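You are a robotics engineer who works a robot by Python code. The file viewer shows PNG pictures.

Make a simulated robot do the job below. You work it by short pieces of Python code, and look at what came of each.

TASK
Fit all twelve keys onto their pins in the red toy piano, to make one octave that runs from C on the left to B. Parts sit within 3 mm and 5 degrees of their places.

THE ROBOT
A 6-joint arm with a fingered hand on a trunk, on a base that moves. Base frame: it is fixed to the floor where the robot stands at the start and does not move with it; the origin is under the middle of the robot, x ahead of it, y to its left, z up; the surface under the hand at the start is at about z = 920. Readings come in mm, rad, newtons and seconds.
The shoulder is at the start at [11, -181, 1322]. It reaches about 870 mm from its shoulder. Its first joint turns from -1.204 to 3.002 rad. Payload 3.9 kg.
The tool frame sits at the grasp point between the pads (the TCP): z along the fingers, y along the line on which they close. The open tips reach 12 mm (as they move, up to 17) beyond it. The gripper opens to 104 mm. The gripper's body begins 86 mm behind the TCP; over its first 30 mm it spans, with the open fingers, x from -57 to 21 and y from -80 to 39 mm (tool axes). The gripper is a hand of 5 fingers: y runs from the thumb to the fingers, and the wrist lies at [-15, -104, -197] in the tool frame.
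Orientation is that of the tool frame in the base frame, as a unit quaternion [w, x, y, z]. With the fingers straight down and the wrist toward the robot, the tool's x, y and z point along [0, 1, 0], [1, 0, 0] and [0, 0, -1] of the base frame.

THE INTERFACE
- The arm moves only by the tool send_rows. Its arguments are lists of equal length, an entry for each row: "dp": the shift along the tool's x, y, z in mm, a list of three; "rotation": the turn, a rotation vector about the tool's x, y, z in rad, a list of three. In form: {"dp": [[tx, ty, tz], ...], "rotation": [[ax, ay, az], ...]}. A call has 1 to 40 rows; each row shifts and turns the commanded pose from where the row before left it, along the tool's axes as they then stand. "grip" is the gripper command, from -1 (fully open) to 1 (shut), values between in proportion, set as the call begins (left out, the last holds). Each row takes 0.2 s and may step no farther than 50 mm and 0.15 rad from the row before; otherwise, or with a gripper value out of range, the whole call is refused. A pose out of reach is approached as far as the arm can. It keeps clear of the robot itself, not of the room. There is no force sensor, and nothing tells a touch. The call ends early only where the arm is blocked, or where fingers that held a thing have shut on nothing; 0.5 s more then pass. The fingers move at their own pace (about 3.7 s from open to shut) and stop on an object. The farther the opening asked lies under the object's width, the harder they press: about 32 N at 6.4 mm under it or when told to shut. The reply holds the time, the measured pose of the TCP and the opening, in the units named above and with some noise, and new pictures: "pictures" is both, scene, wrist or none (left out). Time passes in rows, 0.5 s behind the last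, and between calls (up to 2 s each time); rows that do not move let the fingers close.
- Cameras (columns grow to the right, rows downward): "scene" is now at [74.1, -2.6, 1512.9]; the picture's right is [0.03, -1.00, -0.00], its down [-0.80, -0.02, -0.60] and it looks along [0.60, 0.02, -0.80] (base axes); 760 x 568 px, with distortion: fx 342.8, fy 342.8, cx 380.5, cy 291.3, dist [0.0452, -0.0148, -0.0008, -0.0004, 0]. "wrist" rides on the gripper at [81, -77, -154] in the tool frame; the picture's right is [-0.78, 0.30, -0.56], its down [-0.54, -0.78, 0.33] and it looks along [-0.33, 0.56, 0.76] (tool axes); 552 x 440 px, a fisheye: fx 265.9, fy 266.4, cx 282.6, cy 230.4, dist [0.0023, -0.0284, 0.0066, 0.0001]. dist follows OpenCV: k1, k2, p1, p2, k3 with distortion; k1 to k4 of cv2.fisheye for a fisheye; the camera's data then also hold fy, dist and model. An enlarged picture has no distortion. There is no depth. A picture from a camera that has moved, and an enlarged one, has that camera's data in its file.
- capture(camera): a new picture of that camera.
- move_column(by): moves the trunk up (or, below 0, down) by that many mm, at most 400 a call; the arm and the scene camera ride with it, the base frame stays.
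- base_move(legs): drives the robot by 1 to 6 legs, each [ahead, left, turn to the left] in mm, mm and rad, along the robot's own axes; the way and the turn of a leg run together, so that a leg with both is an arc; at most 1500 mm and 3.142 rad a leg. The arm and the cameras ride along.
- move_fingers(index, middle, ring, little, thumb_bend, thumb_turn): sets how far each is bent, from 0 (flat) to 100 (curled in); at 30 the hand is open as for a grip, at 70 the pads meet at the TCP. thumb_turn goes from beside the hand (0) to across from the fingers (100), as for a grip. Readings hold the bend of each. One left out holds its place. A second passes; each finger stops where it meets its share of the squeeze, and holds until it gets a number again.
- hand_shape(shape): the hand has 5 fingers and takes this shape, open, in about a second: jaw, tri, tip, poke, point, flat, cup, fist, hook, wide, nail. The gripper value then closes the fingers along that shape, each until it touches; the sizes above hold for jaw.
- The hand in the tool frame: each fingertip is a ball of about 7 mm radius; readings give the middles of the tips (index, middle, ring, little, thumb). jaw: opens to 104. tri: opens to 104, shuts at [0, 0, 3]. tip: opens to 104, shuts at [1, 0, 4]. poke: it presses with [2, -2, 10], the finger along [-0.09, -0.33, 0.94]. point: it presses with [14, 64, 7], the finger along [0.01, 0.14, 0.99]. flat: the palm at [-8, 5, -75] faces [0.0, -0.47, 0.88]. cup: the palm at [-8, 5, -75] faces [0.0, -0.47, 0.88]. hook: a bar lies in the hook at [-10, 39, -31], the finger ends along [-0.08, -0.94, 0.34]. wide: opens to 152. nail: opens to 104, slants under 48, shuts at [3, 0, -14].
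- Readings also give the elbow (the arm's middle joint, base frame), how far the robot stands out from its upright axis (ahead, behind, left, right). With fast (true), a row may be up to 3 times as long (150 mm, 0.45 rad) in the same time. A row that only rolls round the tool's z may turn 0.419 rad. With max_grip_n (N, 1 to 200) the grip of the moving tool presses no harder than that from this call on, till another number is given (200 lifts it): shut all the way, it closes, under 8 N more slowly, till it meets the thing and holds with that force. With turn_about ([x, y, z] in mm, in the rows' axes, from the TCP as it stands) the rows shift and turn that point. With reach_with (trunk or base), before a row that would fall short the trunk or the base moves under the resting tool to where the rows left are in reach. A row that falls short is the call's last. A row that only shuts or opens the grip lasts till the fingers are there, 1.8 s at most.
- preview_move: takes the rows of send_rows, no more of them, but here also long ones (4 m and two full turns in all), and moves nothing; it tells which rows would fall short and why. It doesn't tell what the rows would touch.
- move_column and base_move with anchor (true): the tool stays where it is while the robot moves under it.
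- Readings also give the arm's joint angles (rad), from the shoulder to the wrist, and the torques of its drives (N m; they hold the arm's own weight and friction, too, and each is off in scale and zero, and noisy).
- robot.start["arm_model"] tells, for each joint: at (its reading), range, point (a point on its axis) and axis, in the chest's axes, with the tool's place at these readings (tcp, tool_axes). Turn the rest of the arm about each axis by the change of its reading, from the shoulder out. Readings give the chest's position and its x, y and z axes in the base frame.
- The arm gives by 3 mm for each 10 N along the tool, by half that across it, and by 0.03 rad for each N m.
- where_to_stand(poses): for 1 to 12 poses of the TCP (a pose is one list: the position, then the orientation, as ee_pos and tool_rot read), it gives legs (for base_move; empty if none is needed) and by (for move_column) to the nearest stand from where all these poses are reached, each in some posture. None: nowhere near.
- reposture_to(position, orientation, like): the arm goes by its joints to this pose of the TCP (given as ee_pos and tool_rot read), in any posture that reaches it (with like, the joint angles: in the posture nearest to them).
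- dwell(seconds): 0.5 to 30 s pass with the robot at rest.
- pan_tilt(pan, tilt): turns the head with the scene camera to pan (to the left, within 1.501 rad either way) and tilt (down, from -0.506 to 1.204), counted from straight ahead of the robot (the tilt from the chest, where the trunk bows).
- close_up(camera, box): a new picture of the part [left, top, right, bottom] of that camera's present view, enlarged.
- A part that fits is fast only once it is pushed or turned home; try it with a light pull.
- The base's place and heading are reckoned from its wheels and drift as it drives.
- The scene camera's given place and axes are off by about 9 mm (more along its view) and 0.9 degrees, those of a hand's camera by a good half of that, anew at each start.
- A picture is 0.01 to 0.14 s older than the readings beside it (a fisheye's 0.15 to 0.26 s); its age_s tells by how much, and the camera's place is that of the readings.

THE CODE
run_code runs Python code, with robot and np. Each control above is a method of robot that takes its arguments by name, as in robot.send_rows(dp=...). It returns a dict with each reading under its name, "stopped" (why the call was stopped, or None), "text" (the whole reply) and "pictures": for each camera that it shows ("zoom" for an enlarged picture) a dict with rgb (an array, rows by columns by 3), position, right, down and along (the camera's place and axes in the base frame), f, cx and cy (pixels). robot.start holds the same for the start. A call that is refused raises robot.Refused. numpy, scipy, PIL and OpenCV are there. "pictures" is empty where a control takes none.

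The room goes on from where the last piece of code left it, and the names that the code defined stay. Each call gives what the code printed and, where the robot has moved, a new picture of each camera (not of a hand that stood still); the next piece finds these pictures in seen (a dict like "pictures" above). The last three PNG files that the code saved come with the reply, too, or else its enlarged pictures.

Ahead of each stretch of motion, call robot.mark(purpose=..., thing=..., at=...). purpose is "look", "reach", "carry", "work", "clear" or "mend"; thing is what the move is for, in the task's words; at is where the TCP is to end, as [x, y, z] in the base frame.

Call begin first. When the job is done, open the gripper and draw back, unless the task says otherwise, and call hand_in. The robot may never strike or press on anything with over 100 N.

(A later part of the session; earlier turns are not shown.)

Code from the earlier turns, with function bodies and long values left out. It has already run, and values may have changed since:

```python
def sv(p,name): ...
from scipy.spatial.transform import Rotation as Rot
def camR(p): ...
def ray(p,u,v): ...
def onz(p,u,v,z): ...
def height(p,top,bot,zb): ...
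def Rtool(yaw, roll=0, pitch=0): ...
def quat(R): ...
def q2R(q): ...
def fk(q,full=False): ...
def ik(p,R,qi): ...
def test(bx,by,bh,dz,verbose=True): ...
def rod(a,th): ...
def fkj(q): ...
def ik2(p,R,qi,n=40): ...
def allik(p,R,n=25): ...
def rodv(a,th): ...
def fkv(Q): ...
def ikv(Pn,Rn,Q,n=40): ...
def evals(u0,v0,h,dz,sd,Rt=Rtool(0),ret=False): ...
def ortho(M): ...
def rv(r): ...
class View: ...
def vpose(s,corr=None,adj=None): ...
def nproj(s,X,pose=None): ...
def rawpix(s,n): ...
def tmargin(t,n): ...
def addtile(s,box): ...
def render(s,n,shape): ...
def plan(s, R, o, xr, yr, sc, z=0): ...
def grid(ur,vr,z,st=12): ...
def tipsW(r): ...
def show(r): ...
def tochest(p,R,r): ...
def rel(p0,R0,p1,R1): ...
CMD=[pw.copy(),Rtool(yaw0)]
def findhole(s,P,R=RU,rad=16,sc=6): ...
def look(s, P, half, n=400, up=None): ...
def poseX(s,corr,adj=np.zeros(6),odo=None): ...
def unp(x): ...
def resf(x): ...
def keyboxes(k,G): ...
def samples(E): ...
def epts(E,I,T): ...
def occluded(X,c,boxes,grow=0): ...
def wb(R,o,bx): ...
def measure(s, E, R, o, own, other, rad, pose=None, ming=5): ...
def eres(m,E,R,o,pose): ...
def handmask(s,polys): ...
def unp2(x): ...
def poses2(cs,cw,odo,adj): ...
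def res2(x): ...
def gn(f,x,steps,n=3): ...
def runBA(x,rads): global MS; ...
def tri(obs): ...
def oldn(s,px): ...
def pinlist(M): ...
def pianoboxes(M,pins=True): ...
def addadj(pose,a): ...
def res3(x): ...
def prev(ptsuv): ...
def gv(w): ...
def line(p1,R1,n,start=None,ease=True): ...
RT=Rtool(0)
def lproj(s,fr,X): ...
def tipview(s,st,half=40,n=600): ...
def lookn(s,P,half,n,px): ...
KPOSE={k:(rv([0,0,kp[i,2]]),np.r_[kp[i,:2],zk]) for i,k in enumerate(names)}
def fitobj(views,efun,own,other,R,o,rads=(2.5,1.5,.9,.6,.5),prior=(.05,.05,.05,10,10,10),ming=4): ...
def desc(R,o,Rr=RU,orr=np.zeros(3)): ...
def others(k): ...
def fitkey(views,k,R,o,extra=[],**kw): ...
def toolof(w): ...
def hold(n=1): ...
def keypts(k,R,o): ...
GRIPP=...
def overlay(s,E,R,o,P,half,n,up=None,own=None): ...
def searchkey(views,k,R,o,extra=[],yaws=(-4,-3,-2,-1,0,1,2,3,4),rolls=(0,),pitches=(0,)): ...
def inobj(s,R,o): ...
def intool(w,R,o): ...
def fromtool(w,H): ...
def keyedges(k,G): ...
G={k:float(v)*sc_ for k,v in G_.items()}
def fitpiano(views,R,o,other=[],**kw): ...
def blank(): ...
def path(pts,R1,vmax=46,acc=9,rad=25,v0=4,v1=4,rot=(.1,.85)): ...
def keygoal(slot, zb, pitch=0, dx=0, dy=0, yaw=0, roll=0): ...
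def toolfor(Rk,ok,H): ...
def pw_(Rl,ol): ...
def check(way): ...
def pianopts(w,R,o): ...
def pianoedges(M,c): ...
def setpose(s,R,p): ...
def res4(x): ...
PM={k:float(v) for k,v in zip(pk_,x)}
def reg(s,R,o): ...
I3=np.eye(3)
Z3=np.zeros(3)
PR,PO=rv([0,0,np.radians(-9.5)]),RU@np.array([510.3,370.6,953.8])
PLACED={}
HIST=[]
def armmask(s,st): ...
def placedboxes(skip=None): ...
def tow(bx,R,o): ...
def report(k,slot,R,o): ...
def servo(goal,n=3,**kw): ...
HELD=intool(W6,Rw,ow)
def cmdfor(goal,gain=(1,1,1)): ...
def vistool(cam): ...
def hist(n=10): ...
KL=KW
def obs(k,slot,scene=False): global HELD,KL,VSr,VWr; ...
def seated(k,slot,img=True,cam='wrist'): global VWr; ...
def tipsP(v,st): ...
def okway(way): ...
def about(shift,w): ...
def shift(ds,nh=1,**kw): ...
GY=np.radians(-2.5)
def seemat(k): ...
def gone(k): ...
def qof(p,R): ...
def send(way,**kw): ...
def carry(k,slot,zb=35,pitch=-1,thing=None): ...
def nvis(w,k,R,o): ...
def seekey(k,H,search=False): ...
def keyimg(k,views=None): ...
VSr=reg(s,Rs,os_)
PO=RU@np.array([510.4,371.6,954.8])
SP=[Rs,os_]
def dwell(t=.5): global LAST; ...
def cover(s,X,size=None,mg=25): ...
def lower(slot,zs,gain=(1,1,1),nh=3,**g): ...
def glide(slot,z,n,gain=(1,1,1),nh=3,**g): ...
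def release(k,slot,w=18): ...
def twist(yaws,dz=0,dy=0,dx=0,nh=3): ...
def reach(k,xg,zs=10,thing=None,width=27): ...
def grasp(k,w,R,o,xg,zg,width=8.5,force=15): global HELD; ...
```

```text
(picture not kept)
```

```python
def carry(k,slot,zb=35,pitch=-1,thing=None):
    pf,_=toolfor(*pw_(*keygoal(slot,9 if k[0]!='b' else 0,0)),HELD); robot.mark(purpose='carry',thing=thing or 'key '+slot,at=pf.tolist())
    pg,Rg=toolfor(*pw_(*keygoal(slot,zb,pitch,dx=-.3,dy=.5)),HELD); zc=pg[2]+12
    up=CMD[0].copy(); up[2]=min(zc,CMD[0][2]+50); b=PO+PR@[((pg-PO)@PR)[0]-8,-135,0]; b[2]=zc
    way=path([up,b,pg+PR@[-1.5,0,12],pg],Rg,rad=18,v0=4,v1=1.5,acc=8); way+=[way[-1]]*3
    if check(way): return send(way)
def testlift(k,slot,thing=None):
    global HELD
    pf,_=toolfor(*pw_(*keygoal(slot,9 if k[0]!='b' else 0,0)),HELD); robot.mark(purpose='carry',thing=thing or 'key '+slot,at=pf.tolist())
    H=HELD; send(line(CMD[0]+[0,0,16],CMD[1],3)); w,R,o=seekey(k,HELD); HELD=intool(w,R,o); blank()
    return np.linalg.norm(HELD[1]-H[1])<3 and Rot.from_matrix(HELD[0]@H[0].T).magnitude()<.06
if testlift('E','E') and carry('E','E',pitch=-2): obs('E','E'); hist(1); print(LAST['fingertips'])
```

```text
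t 62.5 stop None uv [550.2 -54.  965.4] err [-0.2  1.6 -0.7] [0.22 0.24 0.04] w 10.4 trunk [-384.0, 73.0]
key in tool xyz [-38.48  -1.17  -2.85] rpy [-1.98 -2.8   1.95] {'n': 193, 'inl': 1.0, 'med': 0.025, 'sd': [0.07, 0.1, 0.05, 0.04, 0.1, 0.21]} of 193 tries 0
t 66.9 stop None uv [ 549.   389.5 1012.9] err [ 1.  -0.5  0.8] [-0.13  0.16 -0.06] w 9.5 trunk [-384.0, 73.0]
key in tool xyz [-38.16  -3.13  -3.74] rpy [-1.16 -2.82  4.03] {'n': 192, 'inl': 0.99, 'med': 0.019, 'sd': [0.07, 0.1, 0.04, 0.05, 0.1, 0.21]} of 193 tries 2
 piano W xyz [511.46 370.8  953.91] rpy [-0.26 -0.   -0.29] {'n': 437, 'inl': 0.97, 'med': 0.044, 'sd': [0.04, 0.02, 0.01, 0.01, 0.01, 0.04]} age 0.225
E: mouth [ 0.58 -1.   35.9 ] front [ 0.75 -5.8  31.37] rear [ 0.44  3.09 39.74] rpy [ 0.96 -2.02  2.19]
vis-cmd [0.64 0.15 1.83] [0.12 0.04 0.11] read-cmd [ 0.97 -0.51  0.79]
[[7.9, 9.9, 3.6], [-9.1, 11.3, 4.0], [-24.9, -4.0, -65.8], [-37.3, -6.2, -69.8], [0.0, -12.6, 3.0]]
at 67 s; pictures: scene, wrist, a.png
```

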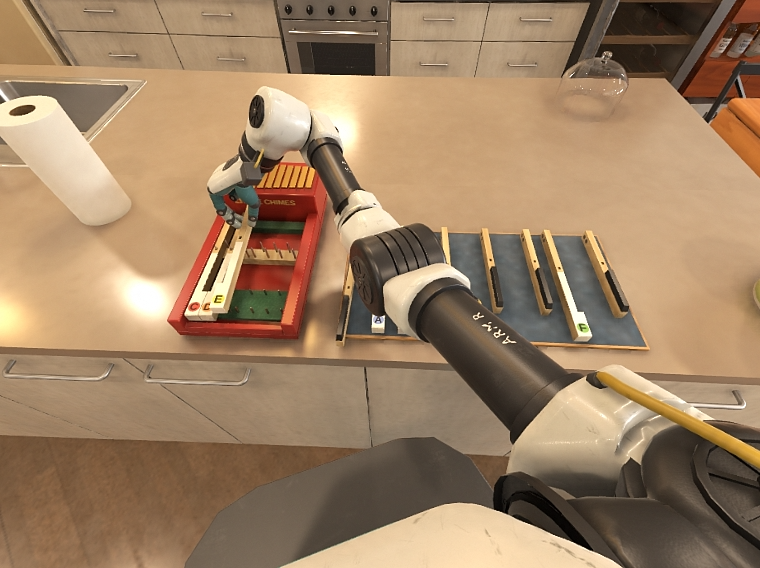

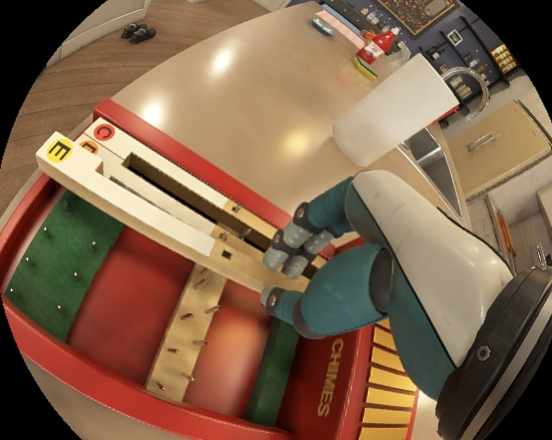

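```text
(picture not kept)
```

```python
import io,contextlib
def qobs(k,slot):
    b=io.StringIO()
    with contextlib.redirect_stdout(b): out=obs(k,slot)
    L=b.getvalue().strip().split('\n'); import re
    ki=re.search(r"'n': (\d+), 'inl': ([\d.]+).* of (\d+)",L[0]); pi=re.search(r"'n': (\d+), 'inl': ([\d.]+)",L[1])
    good=int(ki[1])*float(ki[2])>.75*int(ki[3]) and float(pi[2])>.8 and int(pi[1])>100
    print(L[-1],'| hand',L[0].split('{')[0][12:],ki[1],ki[2],ki[3],'piano',pi[1],pi[2]); 
    if not good: print('POOR FIT',L)
    return out+(good,)
def rpy(): return np.degrees(Rot.from_matrix(KL[0]).as_rotvec())
def state(k,slot):
    with contextlib.redirect_stdout(io.StringIO()): return report(k,slot,*KL)
def insertW(k,yb=.45,zball=26.5):
    slot=k; m,f,r=state(k,slot); good=True
    for it in range(7):
        if not good: return False
        ro,pi,ya=rpy()
        if m[2]>29:
            if abs(m[1])<1.0 and abs(m[0])<1.4 and abs(ya-yb)<.8 and abs(ro)<1.5 and m[2]<34.5:
                lower(slot,[min(m[2]-1,31),28.8,26.5,23.5,20,17.5],pitch=-2.5,yaw=yb,dx=.2,dy=-.15)
            else: glide(slot,30.8,2,pitch=-2.3,yaw=yb)
        elif m[2]>25: print('on the balance pin tip'); return False
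        elif f[2]>16.5: print('front is high'); return False
        elif f[2]>8.8:
            if -1.8<f[1]<1.0:
                T=tipsP(VWr,LAST); zf=m[2]-(T[:,2].min()-zball)-30*np.radians(pi+3.3)
                lower(slot,m[2]+(zf-m[2])*np.array([.12,.35,.62,.86,1]),gain=(0,1,1),pitch=-3.3,yaw=0,dx=.4,dy=m[1]*.3)
            else: glide(slot,m[2]-max(0,f[2]-10.5),2,gain=(0,1,1),pitch=pi,yaw=0,dx=.3,dy=m[1]*.3)
        elif f[2]>5.5 and abs(f[1])>1.0: twist(-ya*np.array([.45,.8,1.]),dy=-m[1]*.6)
        elif f[2]<=5.5 and abs(f[1])<1.0: return True
        else: print('unclear'); return False
        m,f,r,good=qobs(k,slot)
    return False
if insertW('E'): print(tipsP(VWr,LAST)-[0,PM['yE'],0]); release('E','E',17)
```

```text
t 68.5 stop None uv [ 548.4  391.1 1008.6] err [1.1 0.8 1.4] [0.23 0.08 0.08] w 7.8 trunk [-384.0, 73.0]
E: mouth [ 1.51 -0.49 26.49] front [ 2.59 -0.09  9.9 ] rear [ 0.58 -0.84 40.6 ] rpy [-4.1  -7.5  -0.45] | hand xyz [-38.06  -3.03  -8.14] rpy [-5.28 -8.03  3.16]  194 0.99 194 piano 419 0.98
on the balance pin tip
at 68 s; pictures: scene, wrist, a.png
```

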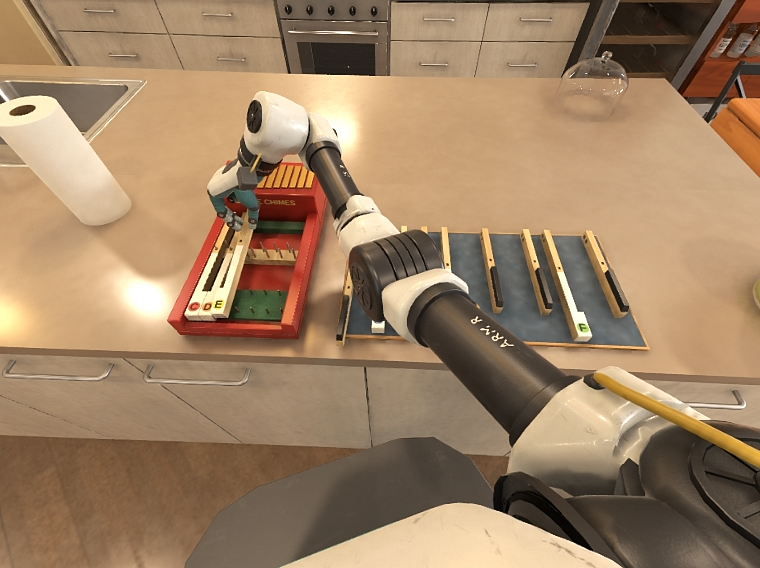

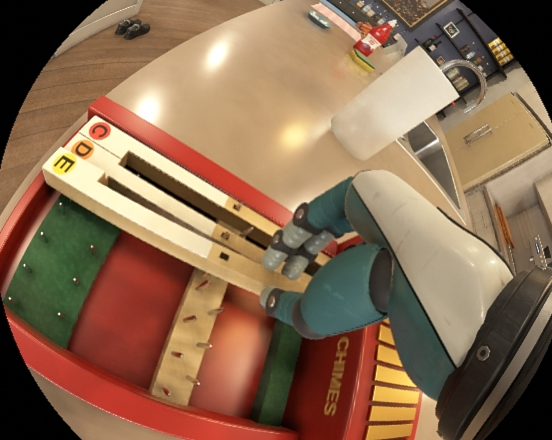

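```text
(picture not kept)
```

```python
print(LAST['bend'],LAST['fingertips'],(-HELD[0].T@HELD[1]).round(2))
glide('E',22,4,pitch=-3.6,yaw=.35,dx=.3,dy=-.15); m_,f_,r_,g_=qobs('E','E'); print(LAST['bend'],LAST['fingertips'])
```

```text
[67.0, 66.0, 97.0, 98.0, 67.0, 100.0] [[9.6, 9.9, 3.8], [-8.3, 12.3, 5.4], [-24.8, -5.9, -59.8], [-36.0, -8.3, -65.4], [-0.3, -14.6, 3.7]] [38.93  0.39  2.89]
t 70.0 stop None uv [ 548.8  389.3 1001.2] err [ 1.  -0.1  1. ] [-0.24  0.03 -0.26] w 6.7 trunk [-384.0, 73.0]
E: mouth [ -3.25 -10.95  42.88] front [ -3.24 -10.52  42.68] rear [ -3.25 -11.31  43.05] rpy [-4.72 -0.08 -0.2 ] | hand xyz [-41.37 -10.42  13.57] rpy [-9.71 -4.7   2.54]  111 0.89 172 piano 396 0.97
POOR FIT ["key in tool xyz [-41.37 -10.42  13.57] rpy [-9.71 -4.7   2.54] {'n': 111, 'inl': 0.89, 'med': 0.05, 'sd': [0.12, 0.17, 0.11, 0.06, 0.19, 0.28]} of 172 tries 242", " piano W xyz [511.26 371.05 954.22] rpy [-0.07  0.09 -0.18] {'n': 396, 'inl': 0.97, 'med': 0.048, 'sd': [0.04, 0.02, 0.01, 0.01, 0.01, 0.03]} age 0.218", 'E: mouth [ -3.25 -10.95  42.88] front [ -3.24 -10.52  42.68] rear [ -3.25 -11.31  43.05] rpy [-4.72 -0.08 -0.2 ]']
[66.0, 66.0, 95.0, 96.0, 68.0, 100.0] [[9.0, 12.1, 4.2], [-9.1, 11.5, 4.5], [-24.7, -7.1, -56.4], [-36.2, -8.1, -62.1], [0.1, -11.9, 3.1]]
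at 70 s; pictures: scene, wrist, a.png
```

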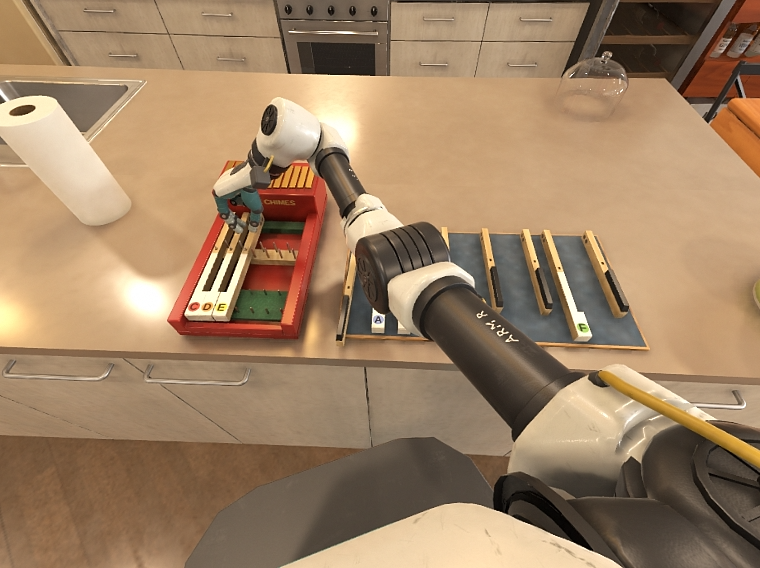

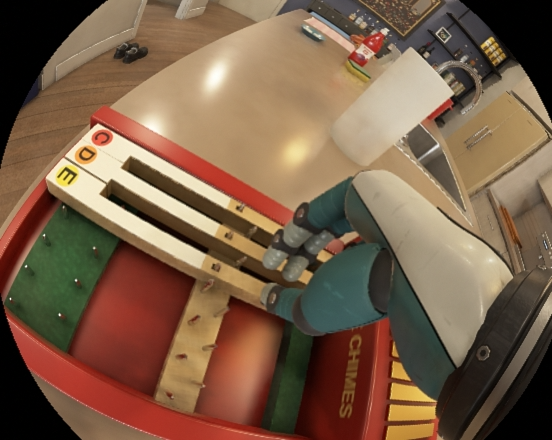

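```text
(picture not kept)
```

```python
HIST.pop(); seated('E','E'); print(tipsP(VWr,LAST)-[0,PM['yE'],0])
```

```text
piano xyz [511.28 371.06 954.18] rpy [-0.08  0.12 -0.19] {'n': 422, 'inl': 0.97, 'med': 0.051, 'sd': [0.04, 0.02, 0.01, 0.01, 0.01, 0.03]}
{'n': 192, 'inl': 0.99, 'med': 0.018, 'sd': [0.08, 0.12, 0.05, 0.04, 0.12, 0.26]}
E: mouth [0.12 0.08 0.36] front [ 0.12 -0.17 -0.33] rear [0.12 0.29 0.95] rpy [ 0.06 -0.31  0.11]
[[ 29.9821  14.0436  43.9229]
 [ 47.9491  12.6184  42.1302]
 [ 37.63   -10.3524  42.2613]]
at 70 s; pictures: a.png
```

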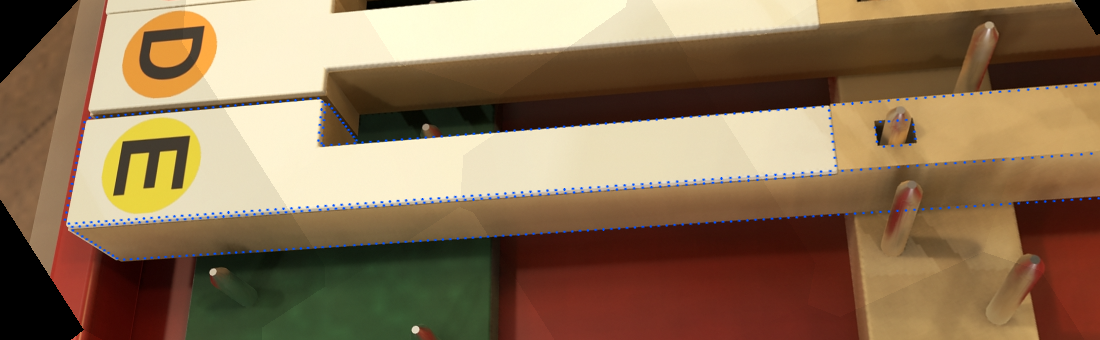

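```python
def fetch(k,slot,xg,zg,pitch,thing=None,zb=36):
    if not reach(k,xg,thing=thing): return False
    w,R,o=seemat(k)
    if not grasp(k,w,R,o,xg,zg,width=0): print('grasp doubtful'); return False
    if not carry(k,slot,zb=zb,pitch=pitch,thing=thing): return False
    return qobs(k,slot)[3]
print(fetch('F','F',38,0.8,-0.5))
```

```text
t 74.5 stop None uv [ 549.9 -231.8  956. ] err [-0.6  1.2 -2.1] [ 0.1   0.24 -0.04] w 24.4 trunk [-384.0, 73.0]
F xyz [ 513.08 -232.61  947.91] rpy [-0.02 -0.22 -0.25] {'n': 216, 'inl': 1.0, 'med': 0.02, 'sd': [0.07, 0.08, 0.03, 0.04, 0.07, 0.15]} 
 tool in key xyz [37.25 -0.38  7.97] rpy [ 0.13  0.53 -2.4 ] [[9.7, 20.9, 4.3], [-8.9, 20.1, 4.3], [-24.7, -7.1, -56.4], [-36.2, -8.1, -62.1], [0.8, -21.9, 3.2]]
t 75.4 stop None uv [ 550.1 -233.1  949.9] err [-1.2 -0.4 -1. ] [ 0.1   0.24 -0.05] w 24.4 trunk [-384.0, 73.0]
t 77.0 stop None uv [ 550.2 -233.   950. ] err [-1.1 -0.4 -0.9] [ 0.1   0.24 -0.05] w 5.4 trunk [-384.0, 73.0]
[[9.0, 9.8, 3.8], [-8.8, 10.7, 4.2], [-24.1, -6.6, -61.2], [-35.7, -7.7, -67.2], [-0.4, -11.0, 2.4]]
key in tool xyz [-39.    -1.17  -1.46] rpy [-1.84 -0.63  2.39] {'n': 197, 'inl': 1.0, 'med': 0.026, 'sd': [0.07, 0.08, 0.04, 0.04, 0.07, 0.15]} of 197 tries 0
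tool in key [39.02 -0.5   1.04]
t 81.9 stop None uv [ 548.5  377.6 1012.7] err [-0.5  1.   0.5] [-0.15  0.25 -0.17] w 5.4 trunk [-384.0, 73.0]
F: mouth [-0.52  2.97 35.77] front [-0.41  6.79 32.  ] rear [-0.62 -0.28 38.98] rpy [ 0.84 -1.71 -1.71] | hand xyz [-38.97  -0.35  -2.49] rpy [-0.94 -1.96  0.75]  194 0.99 198 piano 417 0.97
True
at 82 s; pictures: scene, wrist, a.png
```

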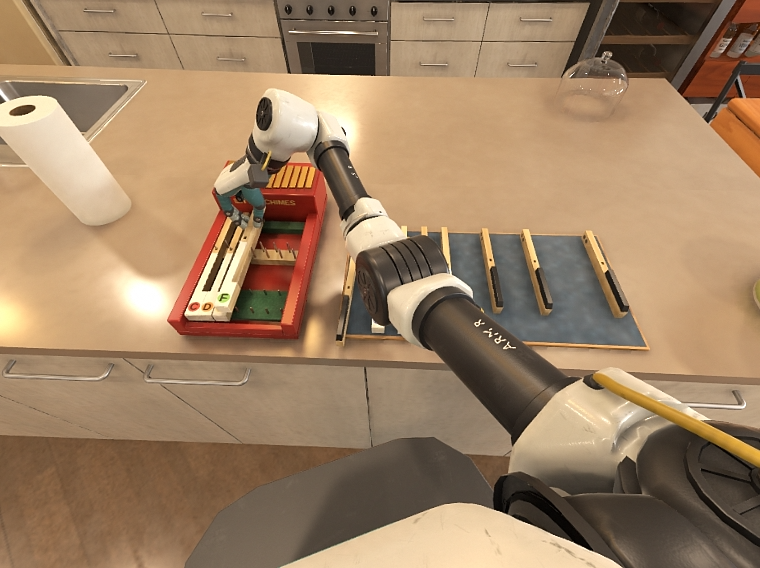

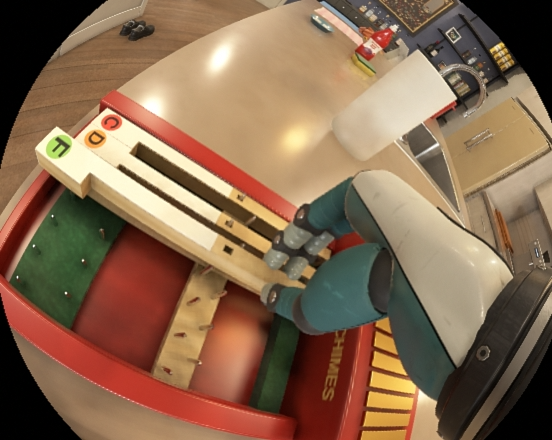

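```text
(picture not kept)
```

```python
if insertW('F',yb=.35,zball=28.3): print(tipsP(VWr,LAST)-[0,PM['yF'],0]); release('F','F',17)
```

```text
t 83.0 stop None uv [ 549.7  375.6 1008.2] err [0.4 0.3 0.6] [-0.05  0.29 -0.27] w 5.8 trunk [-384.0, 73.0]
F: mouth [ 0.93 -1.25 31.19] front [ 1.08 -1.05 25.08] rear [ 0.8  -1.43 36.39] rpy [-0.12 -2.76 -0.09] | hand xyz [-38.76  -0.27  -2.59] rpy [-1.06 -2.44  0.52]  196 1.0 197 piano 414 0.98
t 84.1 stop None uv [ 548.9  376.4 1007.2] err [ 0.3 -0.5  0.3] [-0.27 -0.18 -0.26] w 5.1 trunk [-384.0, 73.0]
F: mouth [ 0.31  0.15 30.45] front [ 0.45 -0.81 24.55] rear [ 0.19  0.96 35.46] rpy [-0.07 -2.66  0.43] | hand xyz [-38.75  -0.2   -2.71] rpy [-1.08 -2.4   0.54]  196 1.0 197 piano 423 0.99
t 86.0 stop None uv [547.6 375.4 993.7] err [-0.9 -1.  -0.2] [ 0.4   0.41 -0.17] w 5.3 trunk [-384.0, 73.0]
F: mouth [-0.35 -0.27 18.14] front [-0.31 -2.43 16.18] rear [-0.38  1.56 19.8 ] rpy [ 1.05 -0.87  0.98] | hand xyz [-38.69  -0.56  -2.01] rpy [-0.44 -1.2   1.13]  195 0.99 197 piano 407 0.98
t 87.1 stop None uv [550.3 376.3 989.2] err [ 1.2 -0.1  1. ] [0.16 0.51 0.02] w 5.3 trunk [-384.0, 73.0]
F: mouth [ 0.44 -0.22 12.26] front [ 0.5  -1.78  8.75] rear [ 0.39  1.1  15.25] rpy [ 0.63 -1.58  0.71] | hand xyz [-38.68  -0.93  -2.59] rpy [-0.73 -2.04  1.66]  195 1.0 198 piano 407 0.99
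t 88.4 stop None uv [549.7 376.  988.3] err [ 0.5 -0.   0.1] [0.3  0.18 0.03] w 5.7 trunk [-384.0, 73.0]
F: mouth [ 0.42 -0.39 12.26] front [ 0.47 -0.58  8.66] rear [ 0.37 -0.23 15.31] rpy [ 0.32 -1.62  0.09] | hand xyz [-38.68  -1.03  -2.18] rpy [-1.09 -1.89  1.77]  195 0.99 197 piano 404 0.98
unclear
at 88 s; pictures: scene, wrist, a.png
```

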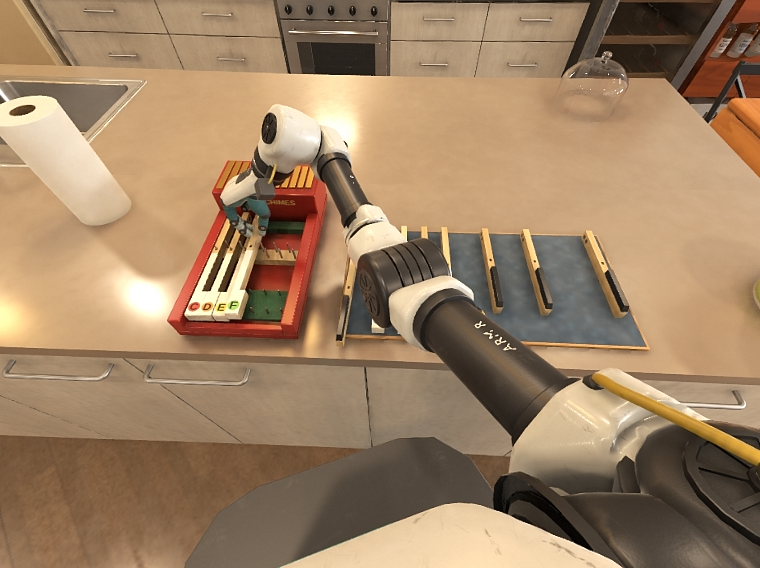

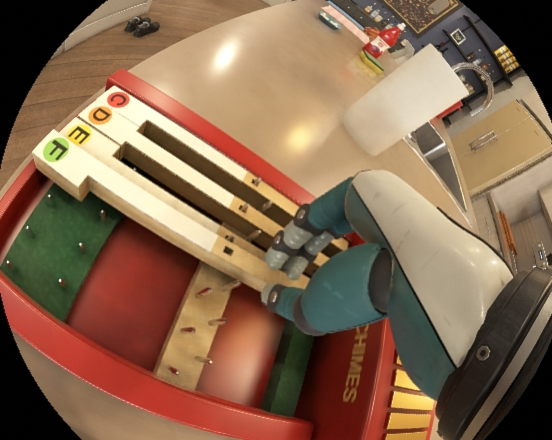

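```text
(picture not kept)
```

```python
def insertW(k,yb=.3,zball=27.,sgn=1):
    slot=k; m,f,r=state(k,slot); good=True; nfin=0
    for it in range(7):
        if not good: return False
        ro,pi,ya=rpy()
        if m[2]>29:
            if abs(m[1])<1.6 and abs(m[0])<1.8 and abs(ya-yb)<1. and abs(ro)<1.5 and m[2]<37:
                lower(slot,[min(m[2]-.5,31.5),min(m[2]-1,29.8),28,25.5,22.5,19.5,17.5],pitch=-2.5,yaw=yb,dx=.2,dy=-.1)
            else: glide(slot,31.2,2,pitch=-2.3,yaw=yb)
        elif m[2]>25: print('on the balance pin tip'); return False
        elif f[2]>18.5: print('front is high'); return False
        elif f[2]>5.5:
            if -1.6<f[1]<1.1 and nfin<2:
                nfin+=1; T=tipsP(VWr,LAST); zf=m[2]-(T[:,2].min()-zball)-30*np.radians(pi+3.4); n=5 if m[2]-zf>5 else 3
                a=np.array([.12,.35,.62,.86,1] if n==5 else [.35,.75,1])
                w=[cmdfor(keygoal(slot,m[2]+(zf-m[2])*b,pitch=pi+(-3.4-pi)*b,yaw=0,dx=.4,dy=m[1]*.3),(0,1,1)) for b in a]; send(w+[w[-1]]*3)
            elif f[2]>11: glide(slot,m[2]-(f[2]-11),2,gain=(0,1,1),pitch=pi,yaw=0,dx=.3,dy=m[1]*.3)
            elif nfin<2: twist(-ya*np.array([.45,.8,1.]),dy=-m[1]*.6)
            else: print('does not go down'); return False
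        elif abs(f[1])<1.1: return True
        else: print('unclear'); return False
        m,f,r,good=qobs(k,slot)
    return False
if insertW('F',zball=28.3): print(tipsP(VWr,LAST)-[0,PM['yF'],0]); release('F','F',17)
```

```text
t 89.7 stop None uv [549.2 376.5 987.8] err [0.7 0.2 0.7] [-0.04  0.21  0.12] w 5.6 trunk [-384.0, 73.0]
F: mouth [1.14 0.19 9.94] front [ 1.34 -0.21  2.9 ] rear [ 0.97  0.53 15.93] rpy [-0.04 -3.18  0.18] | hand xyz [-38.69  -0.98  -2.31] rpy [-1.11 -1.7   1.89]  195 0.98 197 piano 399 0.98
[[ 32.1044  11.3754  28.6695]
 [ 49.1112  11.3763  28.9126]
 [ 39.446  -10.8571  28.9345]]
t 91.1 stop None uv [549.3 376.5 988.2] err [0.8 0.2 1.1] [-0.04  0.21  0.12] w 15.3 trunk [-384.0, 73.0]
 piano xyz [510.74 370.48 955.16] rpy [-0.07  0.14 -0.17] {'n': 399, 'inl': 0.98, 'med': 0.049, 'sd': [0.03, 0.02, 0.01, 0.01, 0.01, 0.03]}
{'n': 193, 'inl': 0.99, 'med': 0.026, 'sd': [0.08, 0.09, 0.04, 0.04, 0.08, 0.16]}
F: mouth [1.03 0.14 0.27] front [ 1.03  0.25 -0.48] rear [1.03 0.04 0.9 ] rpy [-0.03 -0.34 -0.05]
at 91 s; pictures: scene, wrist, a.png
```

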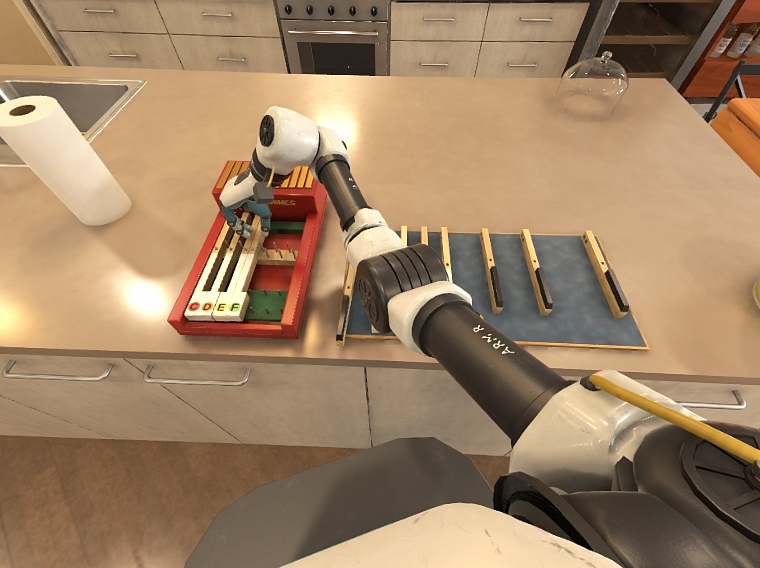

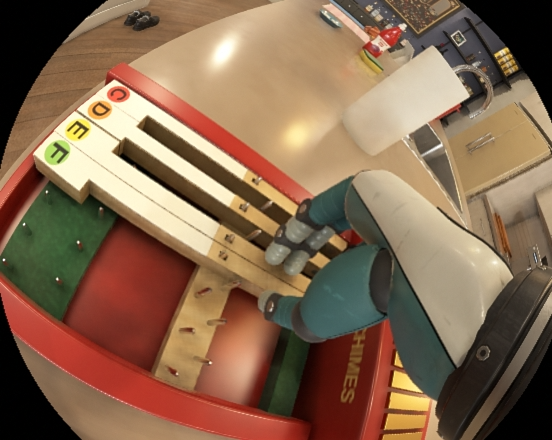

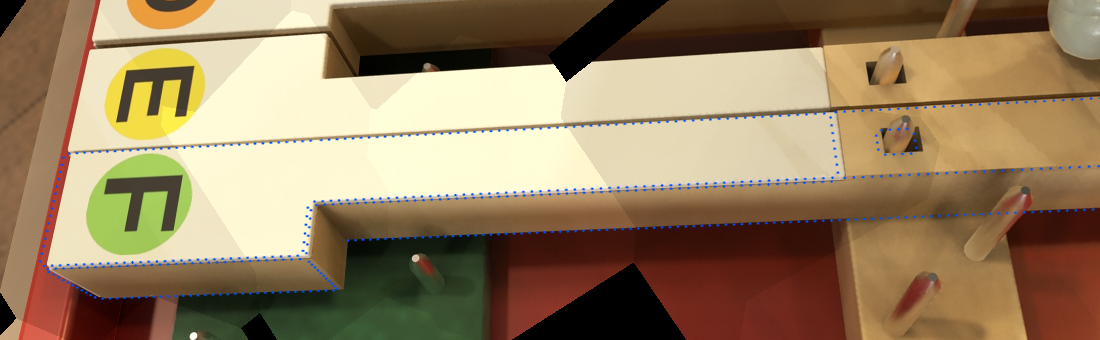

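```python
def alledges(c,skip=None):
    E=pianoedges(PM,c)
    for sl,(k,R,o) in PLACED.items():
        if sl==skip: continue
        for a,b,n1,n2,st in keyedges(k,G):
            if max(a[2],b[2])>-1.5: E.append((R@np.array(a,float)+o,R@np.array(b,float)+o,R@n1,R@n2,st*(2.5 if st>=3 else 1.5)))
    return E
CUR=[None]
def fitpiano(views,R,o,other=[],**kw):
    # 'other' may hold the seated keys' boxes; keep only the key being fitted
    own=pianoboxes(PM)+[(np.array(lo)+o_+[0,.25,-.3],np.array(hi)+o_-[0,.25,.9]) for sl,(k,R_,o_) in PLACED.items() if sl!=CUR[0] for lo,hi in keyboxes(k,G)]
    return fitobj(views,lambda c:alledges(c,CUR[0]),own,other[:2],R,o,ming=3,**kw)
def pianopts(w,R,o):
    c=(vpose(w)[1]-o)@R; E=alledges(c,CUR[0]); return epts(E,*samples(E))[0]@R.T+o
_obs,_seated=obs,seated
def obs(k,slot,scene=False): CUR[0]=slot; return _obs(k,slot,scene)
def seated(k,slot,**kw): CUR[0]=slot; return _seated(k,slot,**kw)
cover(VWr,keypts('C',*PLACED['C'][1:]))
R_,o_,inf=fitobj([VWr],lambda c:keyedges('C',G),keyboxes('C',G),placedboxes('C'),*keygoal('C',.3,-.35),rads=(1,.6,.4),prior=(.002,.001,.01,1,1,.05)); report('C','C',R_,o_); print(inf); PLACED['C']=('C',R_,o_)
CUR[0]='F'; cover(VWr,pianopts(VWr,I3,Z3))
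for d in ([0,0,0],[1.5,-1.5,1.5],[-1.5,1.5,1.5],[0,-2,-2]):
    R_,o_,inf=fitpiano([VWr],I3,np.array(d,float),wb(*PLACED['F'][1:],keyboxes('F',G)),rads=(4,2.5,1.5,1,.6,.4)); print(desc(R_,o_,I3),inf)
if inf['inl']>.85: print(fetch('G','G',38,0.8,-0.7))
```

```text
C: mouth [-0.42  0.08  0.34] front [-0.42 -0.09 -0.32] rear [-0.42  0.22  0.89] rpy [-0.04 -0.3   0.08]
{'n': 155, 'inl': 0.79, 'med': 0.063, 'sd': [0.09, 0.03, 0.04, 0.04, 0.05, 0.05]}
xyz [0.   0.01 0.04] rpy [ 0.03 -0.   -0.  ] {'n': 563, 'inl': 0.95, 'med': 0.053, 'sd': [0.02, 0.01, 0.01, 0.01, 0.01, 0.02]}
xyz [0.   0.01 0.04] rpy [ 0.03 -0.   -0.  ] {'n': 563, 'inl': 0.95, 'med': 0.053, 'sd': [0.02, 0.01, 0.01, 0.01, 0.01, 0.02]}
xyz [0.   0.01 0.04] rpy [ 0.03 -0.   -0.  ] {'n': 563, 'inl': 0.95, 'med': 0.053, 'sd': [0.02, 0.01, 0.01, 0.01, 0.01, 0.02]}
xyz [0.   0.01 0.04] rpy [ 0.03 -0.   -0.  ] {'n': 563, 'inl': 0.95, 'med': 0.053, 'sd': [0.02, 0.01, 0.01, 0.01, 0.01, 0.02]}
t 94.2 stop None uv [549.4  74.3 959.1] err [-2.1 -1.3  1. ] [-0.   -0.    0.11] w 24.9 trunk [-384.0, 73.0]
G xyz [511.22  75.05 949.91] rpy [ 0.05 -0.25 -0.37] {'n': 216, 'inl': 1.0, 'med': 0.034, 'sd': [0.07, 0.08, 0.03, 0.04, 0.07, 0.16]} 
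 tool in key xyz [37.78 -0.18  9.92] rpy [-0.16  0.3  -2.13] [[7.0, 20.3, 3.7], [-8.2, 21.1, 3.6], [-25.6, -6.8, -54.9], [-36.3, -8.5, -62.1], [0.2, -21.5, 3.6]]
t 95.1 stop None uv [552.6  75.  950.3] err [ 0.9 -0.8  1.4] [0.11 0.01 0.11] w 24.9 trunk [-384.0, 73.0]
t 96.7 stop None uv [551.5  75.7 948.4] err [-0.3 -0.1 -0.5] [-0.   -0.    0.11] w 7.1 trunk [-384.0, 73.0]
[[9.5, 10.9, 3.9], [-8.9, 11.9, 4.4], [-23.8, -6.8, -60.8], [-35.8, -7.0, -66.8], [0.1, -10.5, 3.2]]
key in tool xyz [-38.85  -0.95   0.32] rpy [-1.29 -0.29  2.19] {'n': 197, 'inl': 0.99, 'med': 0.025, 'sd': [0.08, 0.07, 0.04, 0.04, 0.07, 0.14]} of 197 tries 0
tool in key [38.85 -0.53 -0.52]
t 100.3 stop None uv [ 548.3  348.7 1010.8] err [-0.4 -1.   0. ] [-0.01  0.17 -0.02] w 7.1 trunk [-384.0, 73.0]
G: mouth [ 0.57  0.44 36.48] front [ 0.65 -0.56 32.3 ] rear [ 0.51  1.3  40.05] rpy [ 0.05 -1.89  0.46] | hand xyz [-38.91  -1.37  -0.83] rpy [-1.18 -1.64  2.72]  194 0.96 197 piano 519 0.94
True
at 100 s; pictures: scene, wrist, a.png
```

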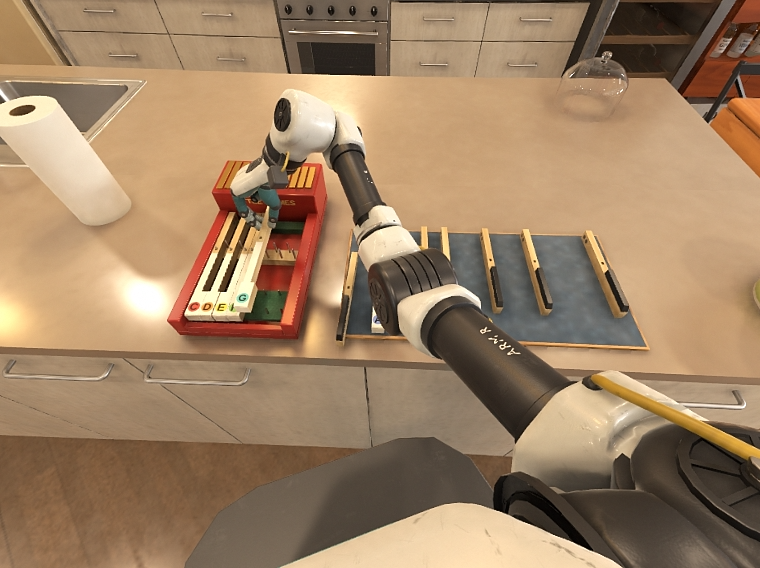

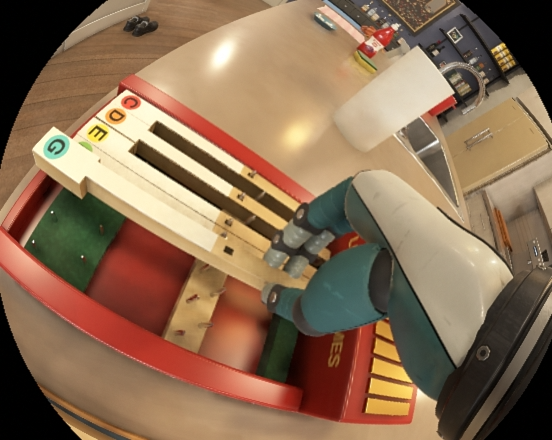

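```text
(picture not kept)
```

```python
if insertW('G',zball=27): print(tipsP(VWr,LAST)-[0,PM['yG'],0]); release('G','G',17)
```

```text
t 102.4 stop None uv [548.  348.2 992.6] err [-0.  -0.8  0.4] [0.19 0.21 0.02] w 7.1 trunk [-384.0, 73.0]
G: mouth [-0.27 -0.41 17.91] front [-0.16  0.11 12.59] rear [-0.37 -0.86 22.44] rpy [ 0.36 -2.41 -0.23] | hand xyz [-38.97  -1.    -0.57] rpy [-1.01 -1.51  2.05]  196 0.99 197 piano 506 0.95
t 104.1 stop None uv [547.8 348.8 986.5] err [-0.5 -0.8  1.2] [ 0.36  0.41 -0.21] w 7.1 trunk [-384.0, 73.0]
G: mouth [-0.14  0.37 10.23] front [ 0.03 -0.26  3.71] rear [-0.28  0.9  15.79] rpy [ 0.21 -2.95  0.29] | hand xyz [-38.96  -1.38  -0.29] rpy [-1.27 -1.16  2.54]  194 0.99 197 piano 501 0.94
[[30.289  11.5793 26.5866]
 [48.5292 12.6598 27.3911]
 [38.6445 -9.3946 27.7011]]
t 105.5 stop None uv [548.  348.5 986.8] err [-0.4 -1.   1.5] [ 0.36  0.41 -0.21] w 15.0 trunk [-384.0, 73.0]
 piano xyz [509.97 371.9  953.42] rpy [ 0.03  0.2  -0.16] {'n': 519, 'inl': 0.94, 'med': 0.05, 'sd': [0.02, 0.02, 0.01, 0.01, 0.02, 0.03]}
{'n': 190, 'inl': 0.99, 'med': 0.017, 'sd': [0.08, 0.09, 0.04, 0.05, 0.08, 0.16]}
G: mouth [0.98 0.05 0.31] front [ 0.99  0.52 -0.49] rear [ 0.98 -0.34  0.99] rpy [-0.01 -0.36 -0.21]
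at 105 s; pictures: scene, wrist, a.png
```

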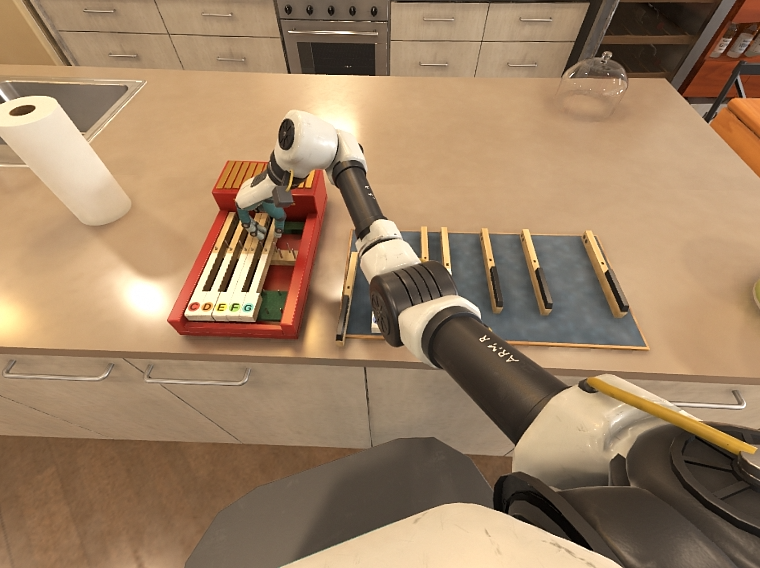

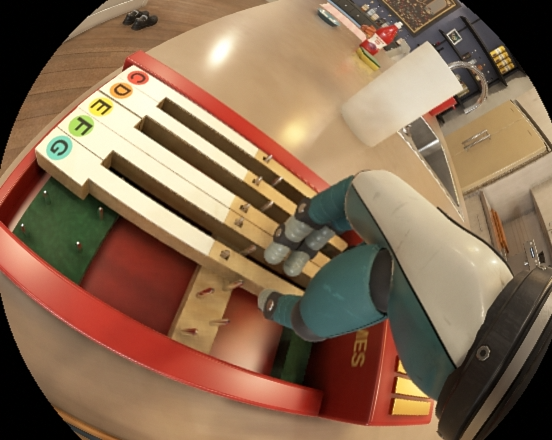

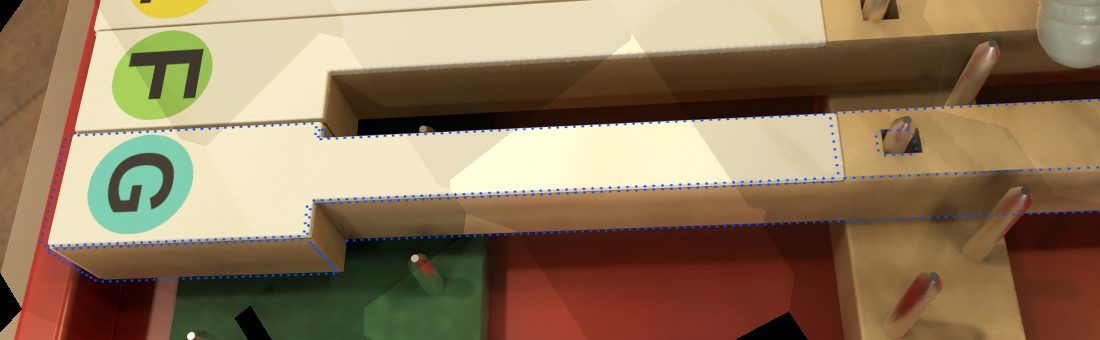

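```python
def nvis(w,k,R,o,other=[]):
    E=keyedges(k,G); I,T=samples(E); X=epts(E,I,T)[0]@R.T+o; c=vpose(w)[1]; vl=(c-X)@R; vl/=np.linalg.norm(vl,axis=1,keepdims=True)
    ok=(((np.array([e[2] for e in E])[I]*vl).sum(1)>.12)|((np.array([e[3] for e in E])[I]*vl).sum(1)>.12))&~occluded(X,c,wb(R,o,keyboxes(k,G)),-.15)&~occluded(X,c,other,.3)
    n=nproj(w,X); uv=np.clip(rawpix(w,n).round().astype(int),0,[w.mask.shape[1]-1,w.mask.shape[0]-1]); ok&=~w.mask[uv[:,1],uv[:,0]]
    return int((ok&(np.max([tmargin(t,n) for t in w.tiles],0)>10)).sum())
def seekey(k,H,search=False,w=None,other=[]):
    if w is None: w=View('wrist'); handmask(w,GRIPP)
    R,o=fromtool(w,H); Rt,pt=toolof(w); X=keypts(k,R,o); cover(w,X[(X-pt)@R[:,0]<(25 if k[0]!='b' else 200)],mg=50)
    f=lambda R,o,rads=(2.5,1.5,.9,.6,.4):fitobj([w],lambda c:keyedges(k,G),keyboxes(k,G),other,R,o,rads=rads,prior=(.04,.06,.06,3,4,4),ming=3 if k[0]!='b' else 1.5)
    sc=lambda c:c[2]['n']*c[2]['inl']
    c=None
    cand=sorted([(ro,pi,y) for ro in (0,2.5,-2.5) for pi in (0,-1.5,1.5,-3,3,-4.5,4.5,-6,6) for y in (0,-1,1,-2,2,-3,3,-4,4)],key=lambda a:abs(a[0])*1.5+np.hypot(a[1]*.7,a[2]))
    for i,a in enumerate(cand):
        Rd=R@rv(np.radians(a))@R.T
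        try: c2=f(Rd@R,pt+Rd@(o-pt)) if i else max([f(R,o),f(R,o,(1,.6,.4))],key=sc)
        except Exception: continue
        if c is None or sc(c2)>sc(c): c=c2
        if sc(c)>.86*nvis(w,k,c[0],c[1],other): break
    c=f(c[0],c[1],(.5,.4))
    print('key in tool',desc(c[0],c[1],Rt@RT.T,pt),c[2],'of',nvis(w,k,c[0],c[1],other),'tries',i); return w,c[0],c[1]
def obs(k,slot,scene=False):
    global HELD,KL,VWr,VSr
    CUR[0]=slot; w=View('wrist'); handmask(w,GRIPP); Rw,ow=fromtool(w,HELD); cover(w,keypts(k,Rw,ow),mg=50); cover(w,pianopts(w,PR,PO))
    bx=[(np.array(lo)-[1,3,2],np.array(hi)+[1,3,2]) for lo,hi in keyboxes(k,G)]; cs_=[]
    for d in ([0,0,0],[0,1.5,0],[0,-1.5,0],[0,0,2],[0,0,-2]):
        cs_.append(fitpiano([w],PR,PO+PR@d,wb(Rw,ow,bx),rads=(4,2.5,1.5,1,.6,.4) if not cs_ else (2.5,1.5,1,.6,.4)))
        if cs_[-1][2]['inl']>.9: break
    Rp,op,inf=max(cs_,key=lambda c:c[2]['n']*c[2]['inl'])
    w,Rw,ow=seekey(k,HELD,w=w,other=tow(wb(I3,Z3,pianoboxes(PM))+placedboxes(slot),Rp,op)); print(' piano W',desc(Rp,op),inf)
    KL=(Rp.T@Rw,Rp.T@(ow-op)); VWr=reg(w,Rp,op)
    if scene:
        s=View('scene'); armmask(s,LAST); cover(s,np.r_[pianopts(s,PR,PO),keypts(k,Rw,ow)])
        Rs,os_,inf=fitpiano([s],*SP,tow(wb(*KL,keyboxes(k,G)),*SP),rads=(2,1.3,.9,.7),prior=(.002,.002,.002,.5,.5,.3)); VSr=reg(s,Rs,os_)
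    HELD=intool(w,Rw,ow); HIST.append(dict(cmd=[c.copy() for c in CMD],st=LAST,cam=vpose(VWr),KL=KL,HELD=HELD,k=k)); blank()
    return report(k,slot,*KL)
if fetch('A','A',38,1.0,-0.7,zb=35.5) and insertW('A',zball=27): print(tipsP(VWr,LAST)-[0,PM['yA'],0]); release('A','A',17)
```

```text
t 108.2 stop None uv [550.5 119.4 958. ] err [-1.1 -0.2 -0.1] [ 0.1   0.24 -0.15] w 24.0 trunk [-384.0, 73.0]
A xyz [513.3  120.02 948.05] rpy [ 0.1  -0.25 -0.31] {'n': 216, 'inl': 1.0, 'med': 0.029, 'sd': [0.07, 0.09, 0.04, 0.05, 0.08, 0.19]} 
 tool in key xyz [38.29 -0.32 10.52] rpy [ 0.12  0.44 -2.36] [[8.5, 19.8, 4.4], [-9.0, 20.0, 3.5], [-24.6, -6.9, -56.1], [-36.3, -7.9, -62.1], [0.0, -20.7, 2.6]]
t 109.2 stop None uv [551.4 118.4 948.6] err [ 0.  -1.6  0.1] [ 0.09  0.35 -0.15] w 24.0 trunk [-384.0, 73.0]
t 110.8 stop None uv [551.4 118.3 948.6] err [ 0.  -1.7  0.1] [ 0.1   0.24 -0.15] w 6.3 trunk [-384.0, 73.0]
[[7.6, 11.1, 4.4], [-9.3, 11.4, 3.8], [-24.5, -7.8, -60.8], [-36.2, -8.5, -66.2], [0.3, -10.8, 3.5]]
key in tool xyz [-38.6    0.09   0.12] rpy [-2.33 -0.46  1.25] {'n': 197, 'inl': 1.0, 'med': 0.026, 'sd': [0.07, 0.08, 0.04, 0.04, 0.08, 0.15]} of 197 tries 1
tool in key [38.59 -0.92 -0.46]
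t 114.0 stop None uv [ 548.2  320.9 1010.1] err [-0.  -1.4 -0.2] [-0.02 -0.03 -0.17] w 6.3 trunk [-384.0, 73.0]
A: mouth [ 0.03  0.16 35.22] front [ 0.14  0.84 29.84] rear [-0.07 -0.41 39.8 ] rpy [-0.24 -2.43 -0.31] | hand xyz [-38.66   0.09  -0.81] rpy [-2.55 -1.99  1.  ]  197 0.97 197 piano 448 0.92
t 116.1 stop None uv [548.4 323.2 993. ] err [-0.   0.8  0.4] [ 0.21  0.07 -0.2 ] w 6.8 trunk [-384.0, 73.0]
A: mouth [ 1.17  0.31 16.51] front [ 1.45 -0.9   8.15] rear [ 0.93  1.34 23.62] rpy [ 1.15 -3.77  0.58] | hand xyz [-38.19  -0.4   -1.76] rpy [-1.69 -3.38  1.44]  195 0.99 196 piano 450 0.92
t 117.8 stop None uv [548.7 321.7 986.4] err [ 0.9 -0.5  0.8] [ 0.16  0.39 -0.04] w 6.5 trunk [-384.0, 73.0]
A: mouth [ 1.12  0.36 10.21] front [ 1.28 -0.32  3.79] rear [ 0.98  0.94 15.68] rpy [ 0.73 -2.9   0.33] | hand xyz [-38.11  -0.51  -1.8 ] rpy [-2.06 -3.13  1.68]  191 0.99 195 piano 461 0.91
[[ 32.0782  12.0473  27.4452]
 [ 48.9829  11.9421  27.976 ]
 [ 40.3889 -10.0653  27.3222]]
t 119.2 stop None uv [548.5 322.1 986.7] err [ 0.7 -0.1  1.1] [0.27 0.51 0.08] w 14.4 trunk [-384.0, 73.0]
 piano xyz [511.05 370.68 954.1 ] rpy [-0.1   0.28 -0.19] {'n': 485, 'inl': 0.92, 'med': 0.053, 'sd': [0.02, 0.02, 0.01, 0.01, 0.03, 0.04]}
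{'n': 191, 'inl': 0.99, 'med': 0.019, 'sd': [0.08, 0.09, 0.05, 0.04, 0.09, 0.19]}
A: mouth [1.07 0.35 0.29] front [ 1.08 -0.24 -0.49] rear [1.07 0.85 0.95] rpy [ 0.07 -0.35  0.27]
at 119 s; pictures: scene, wrist, a.png
```

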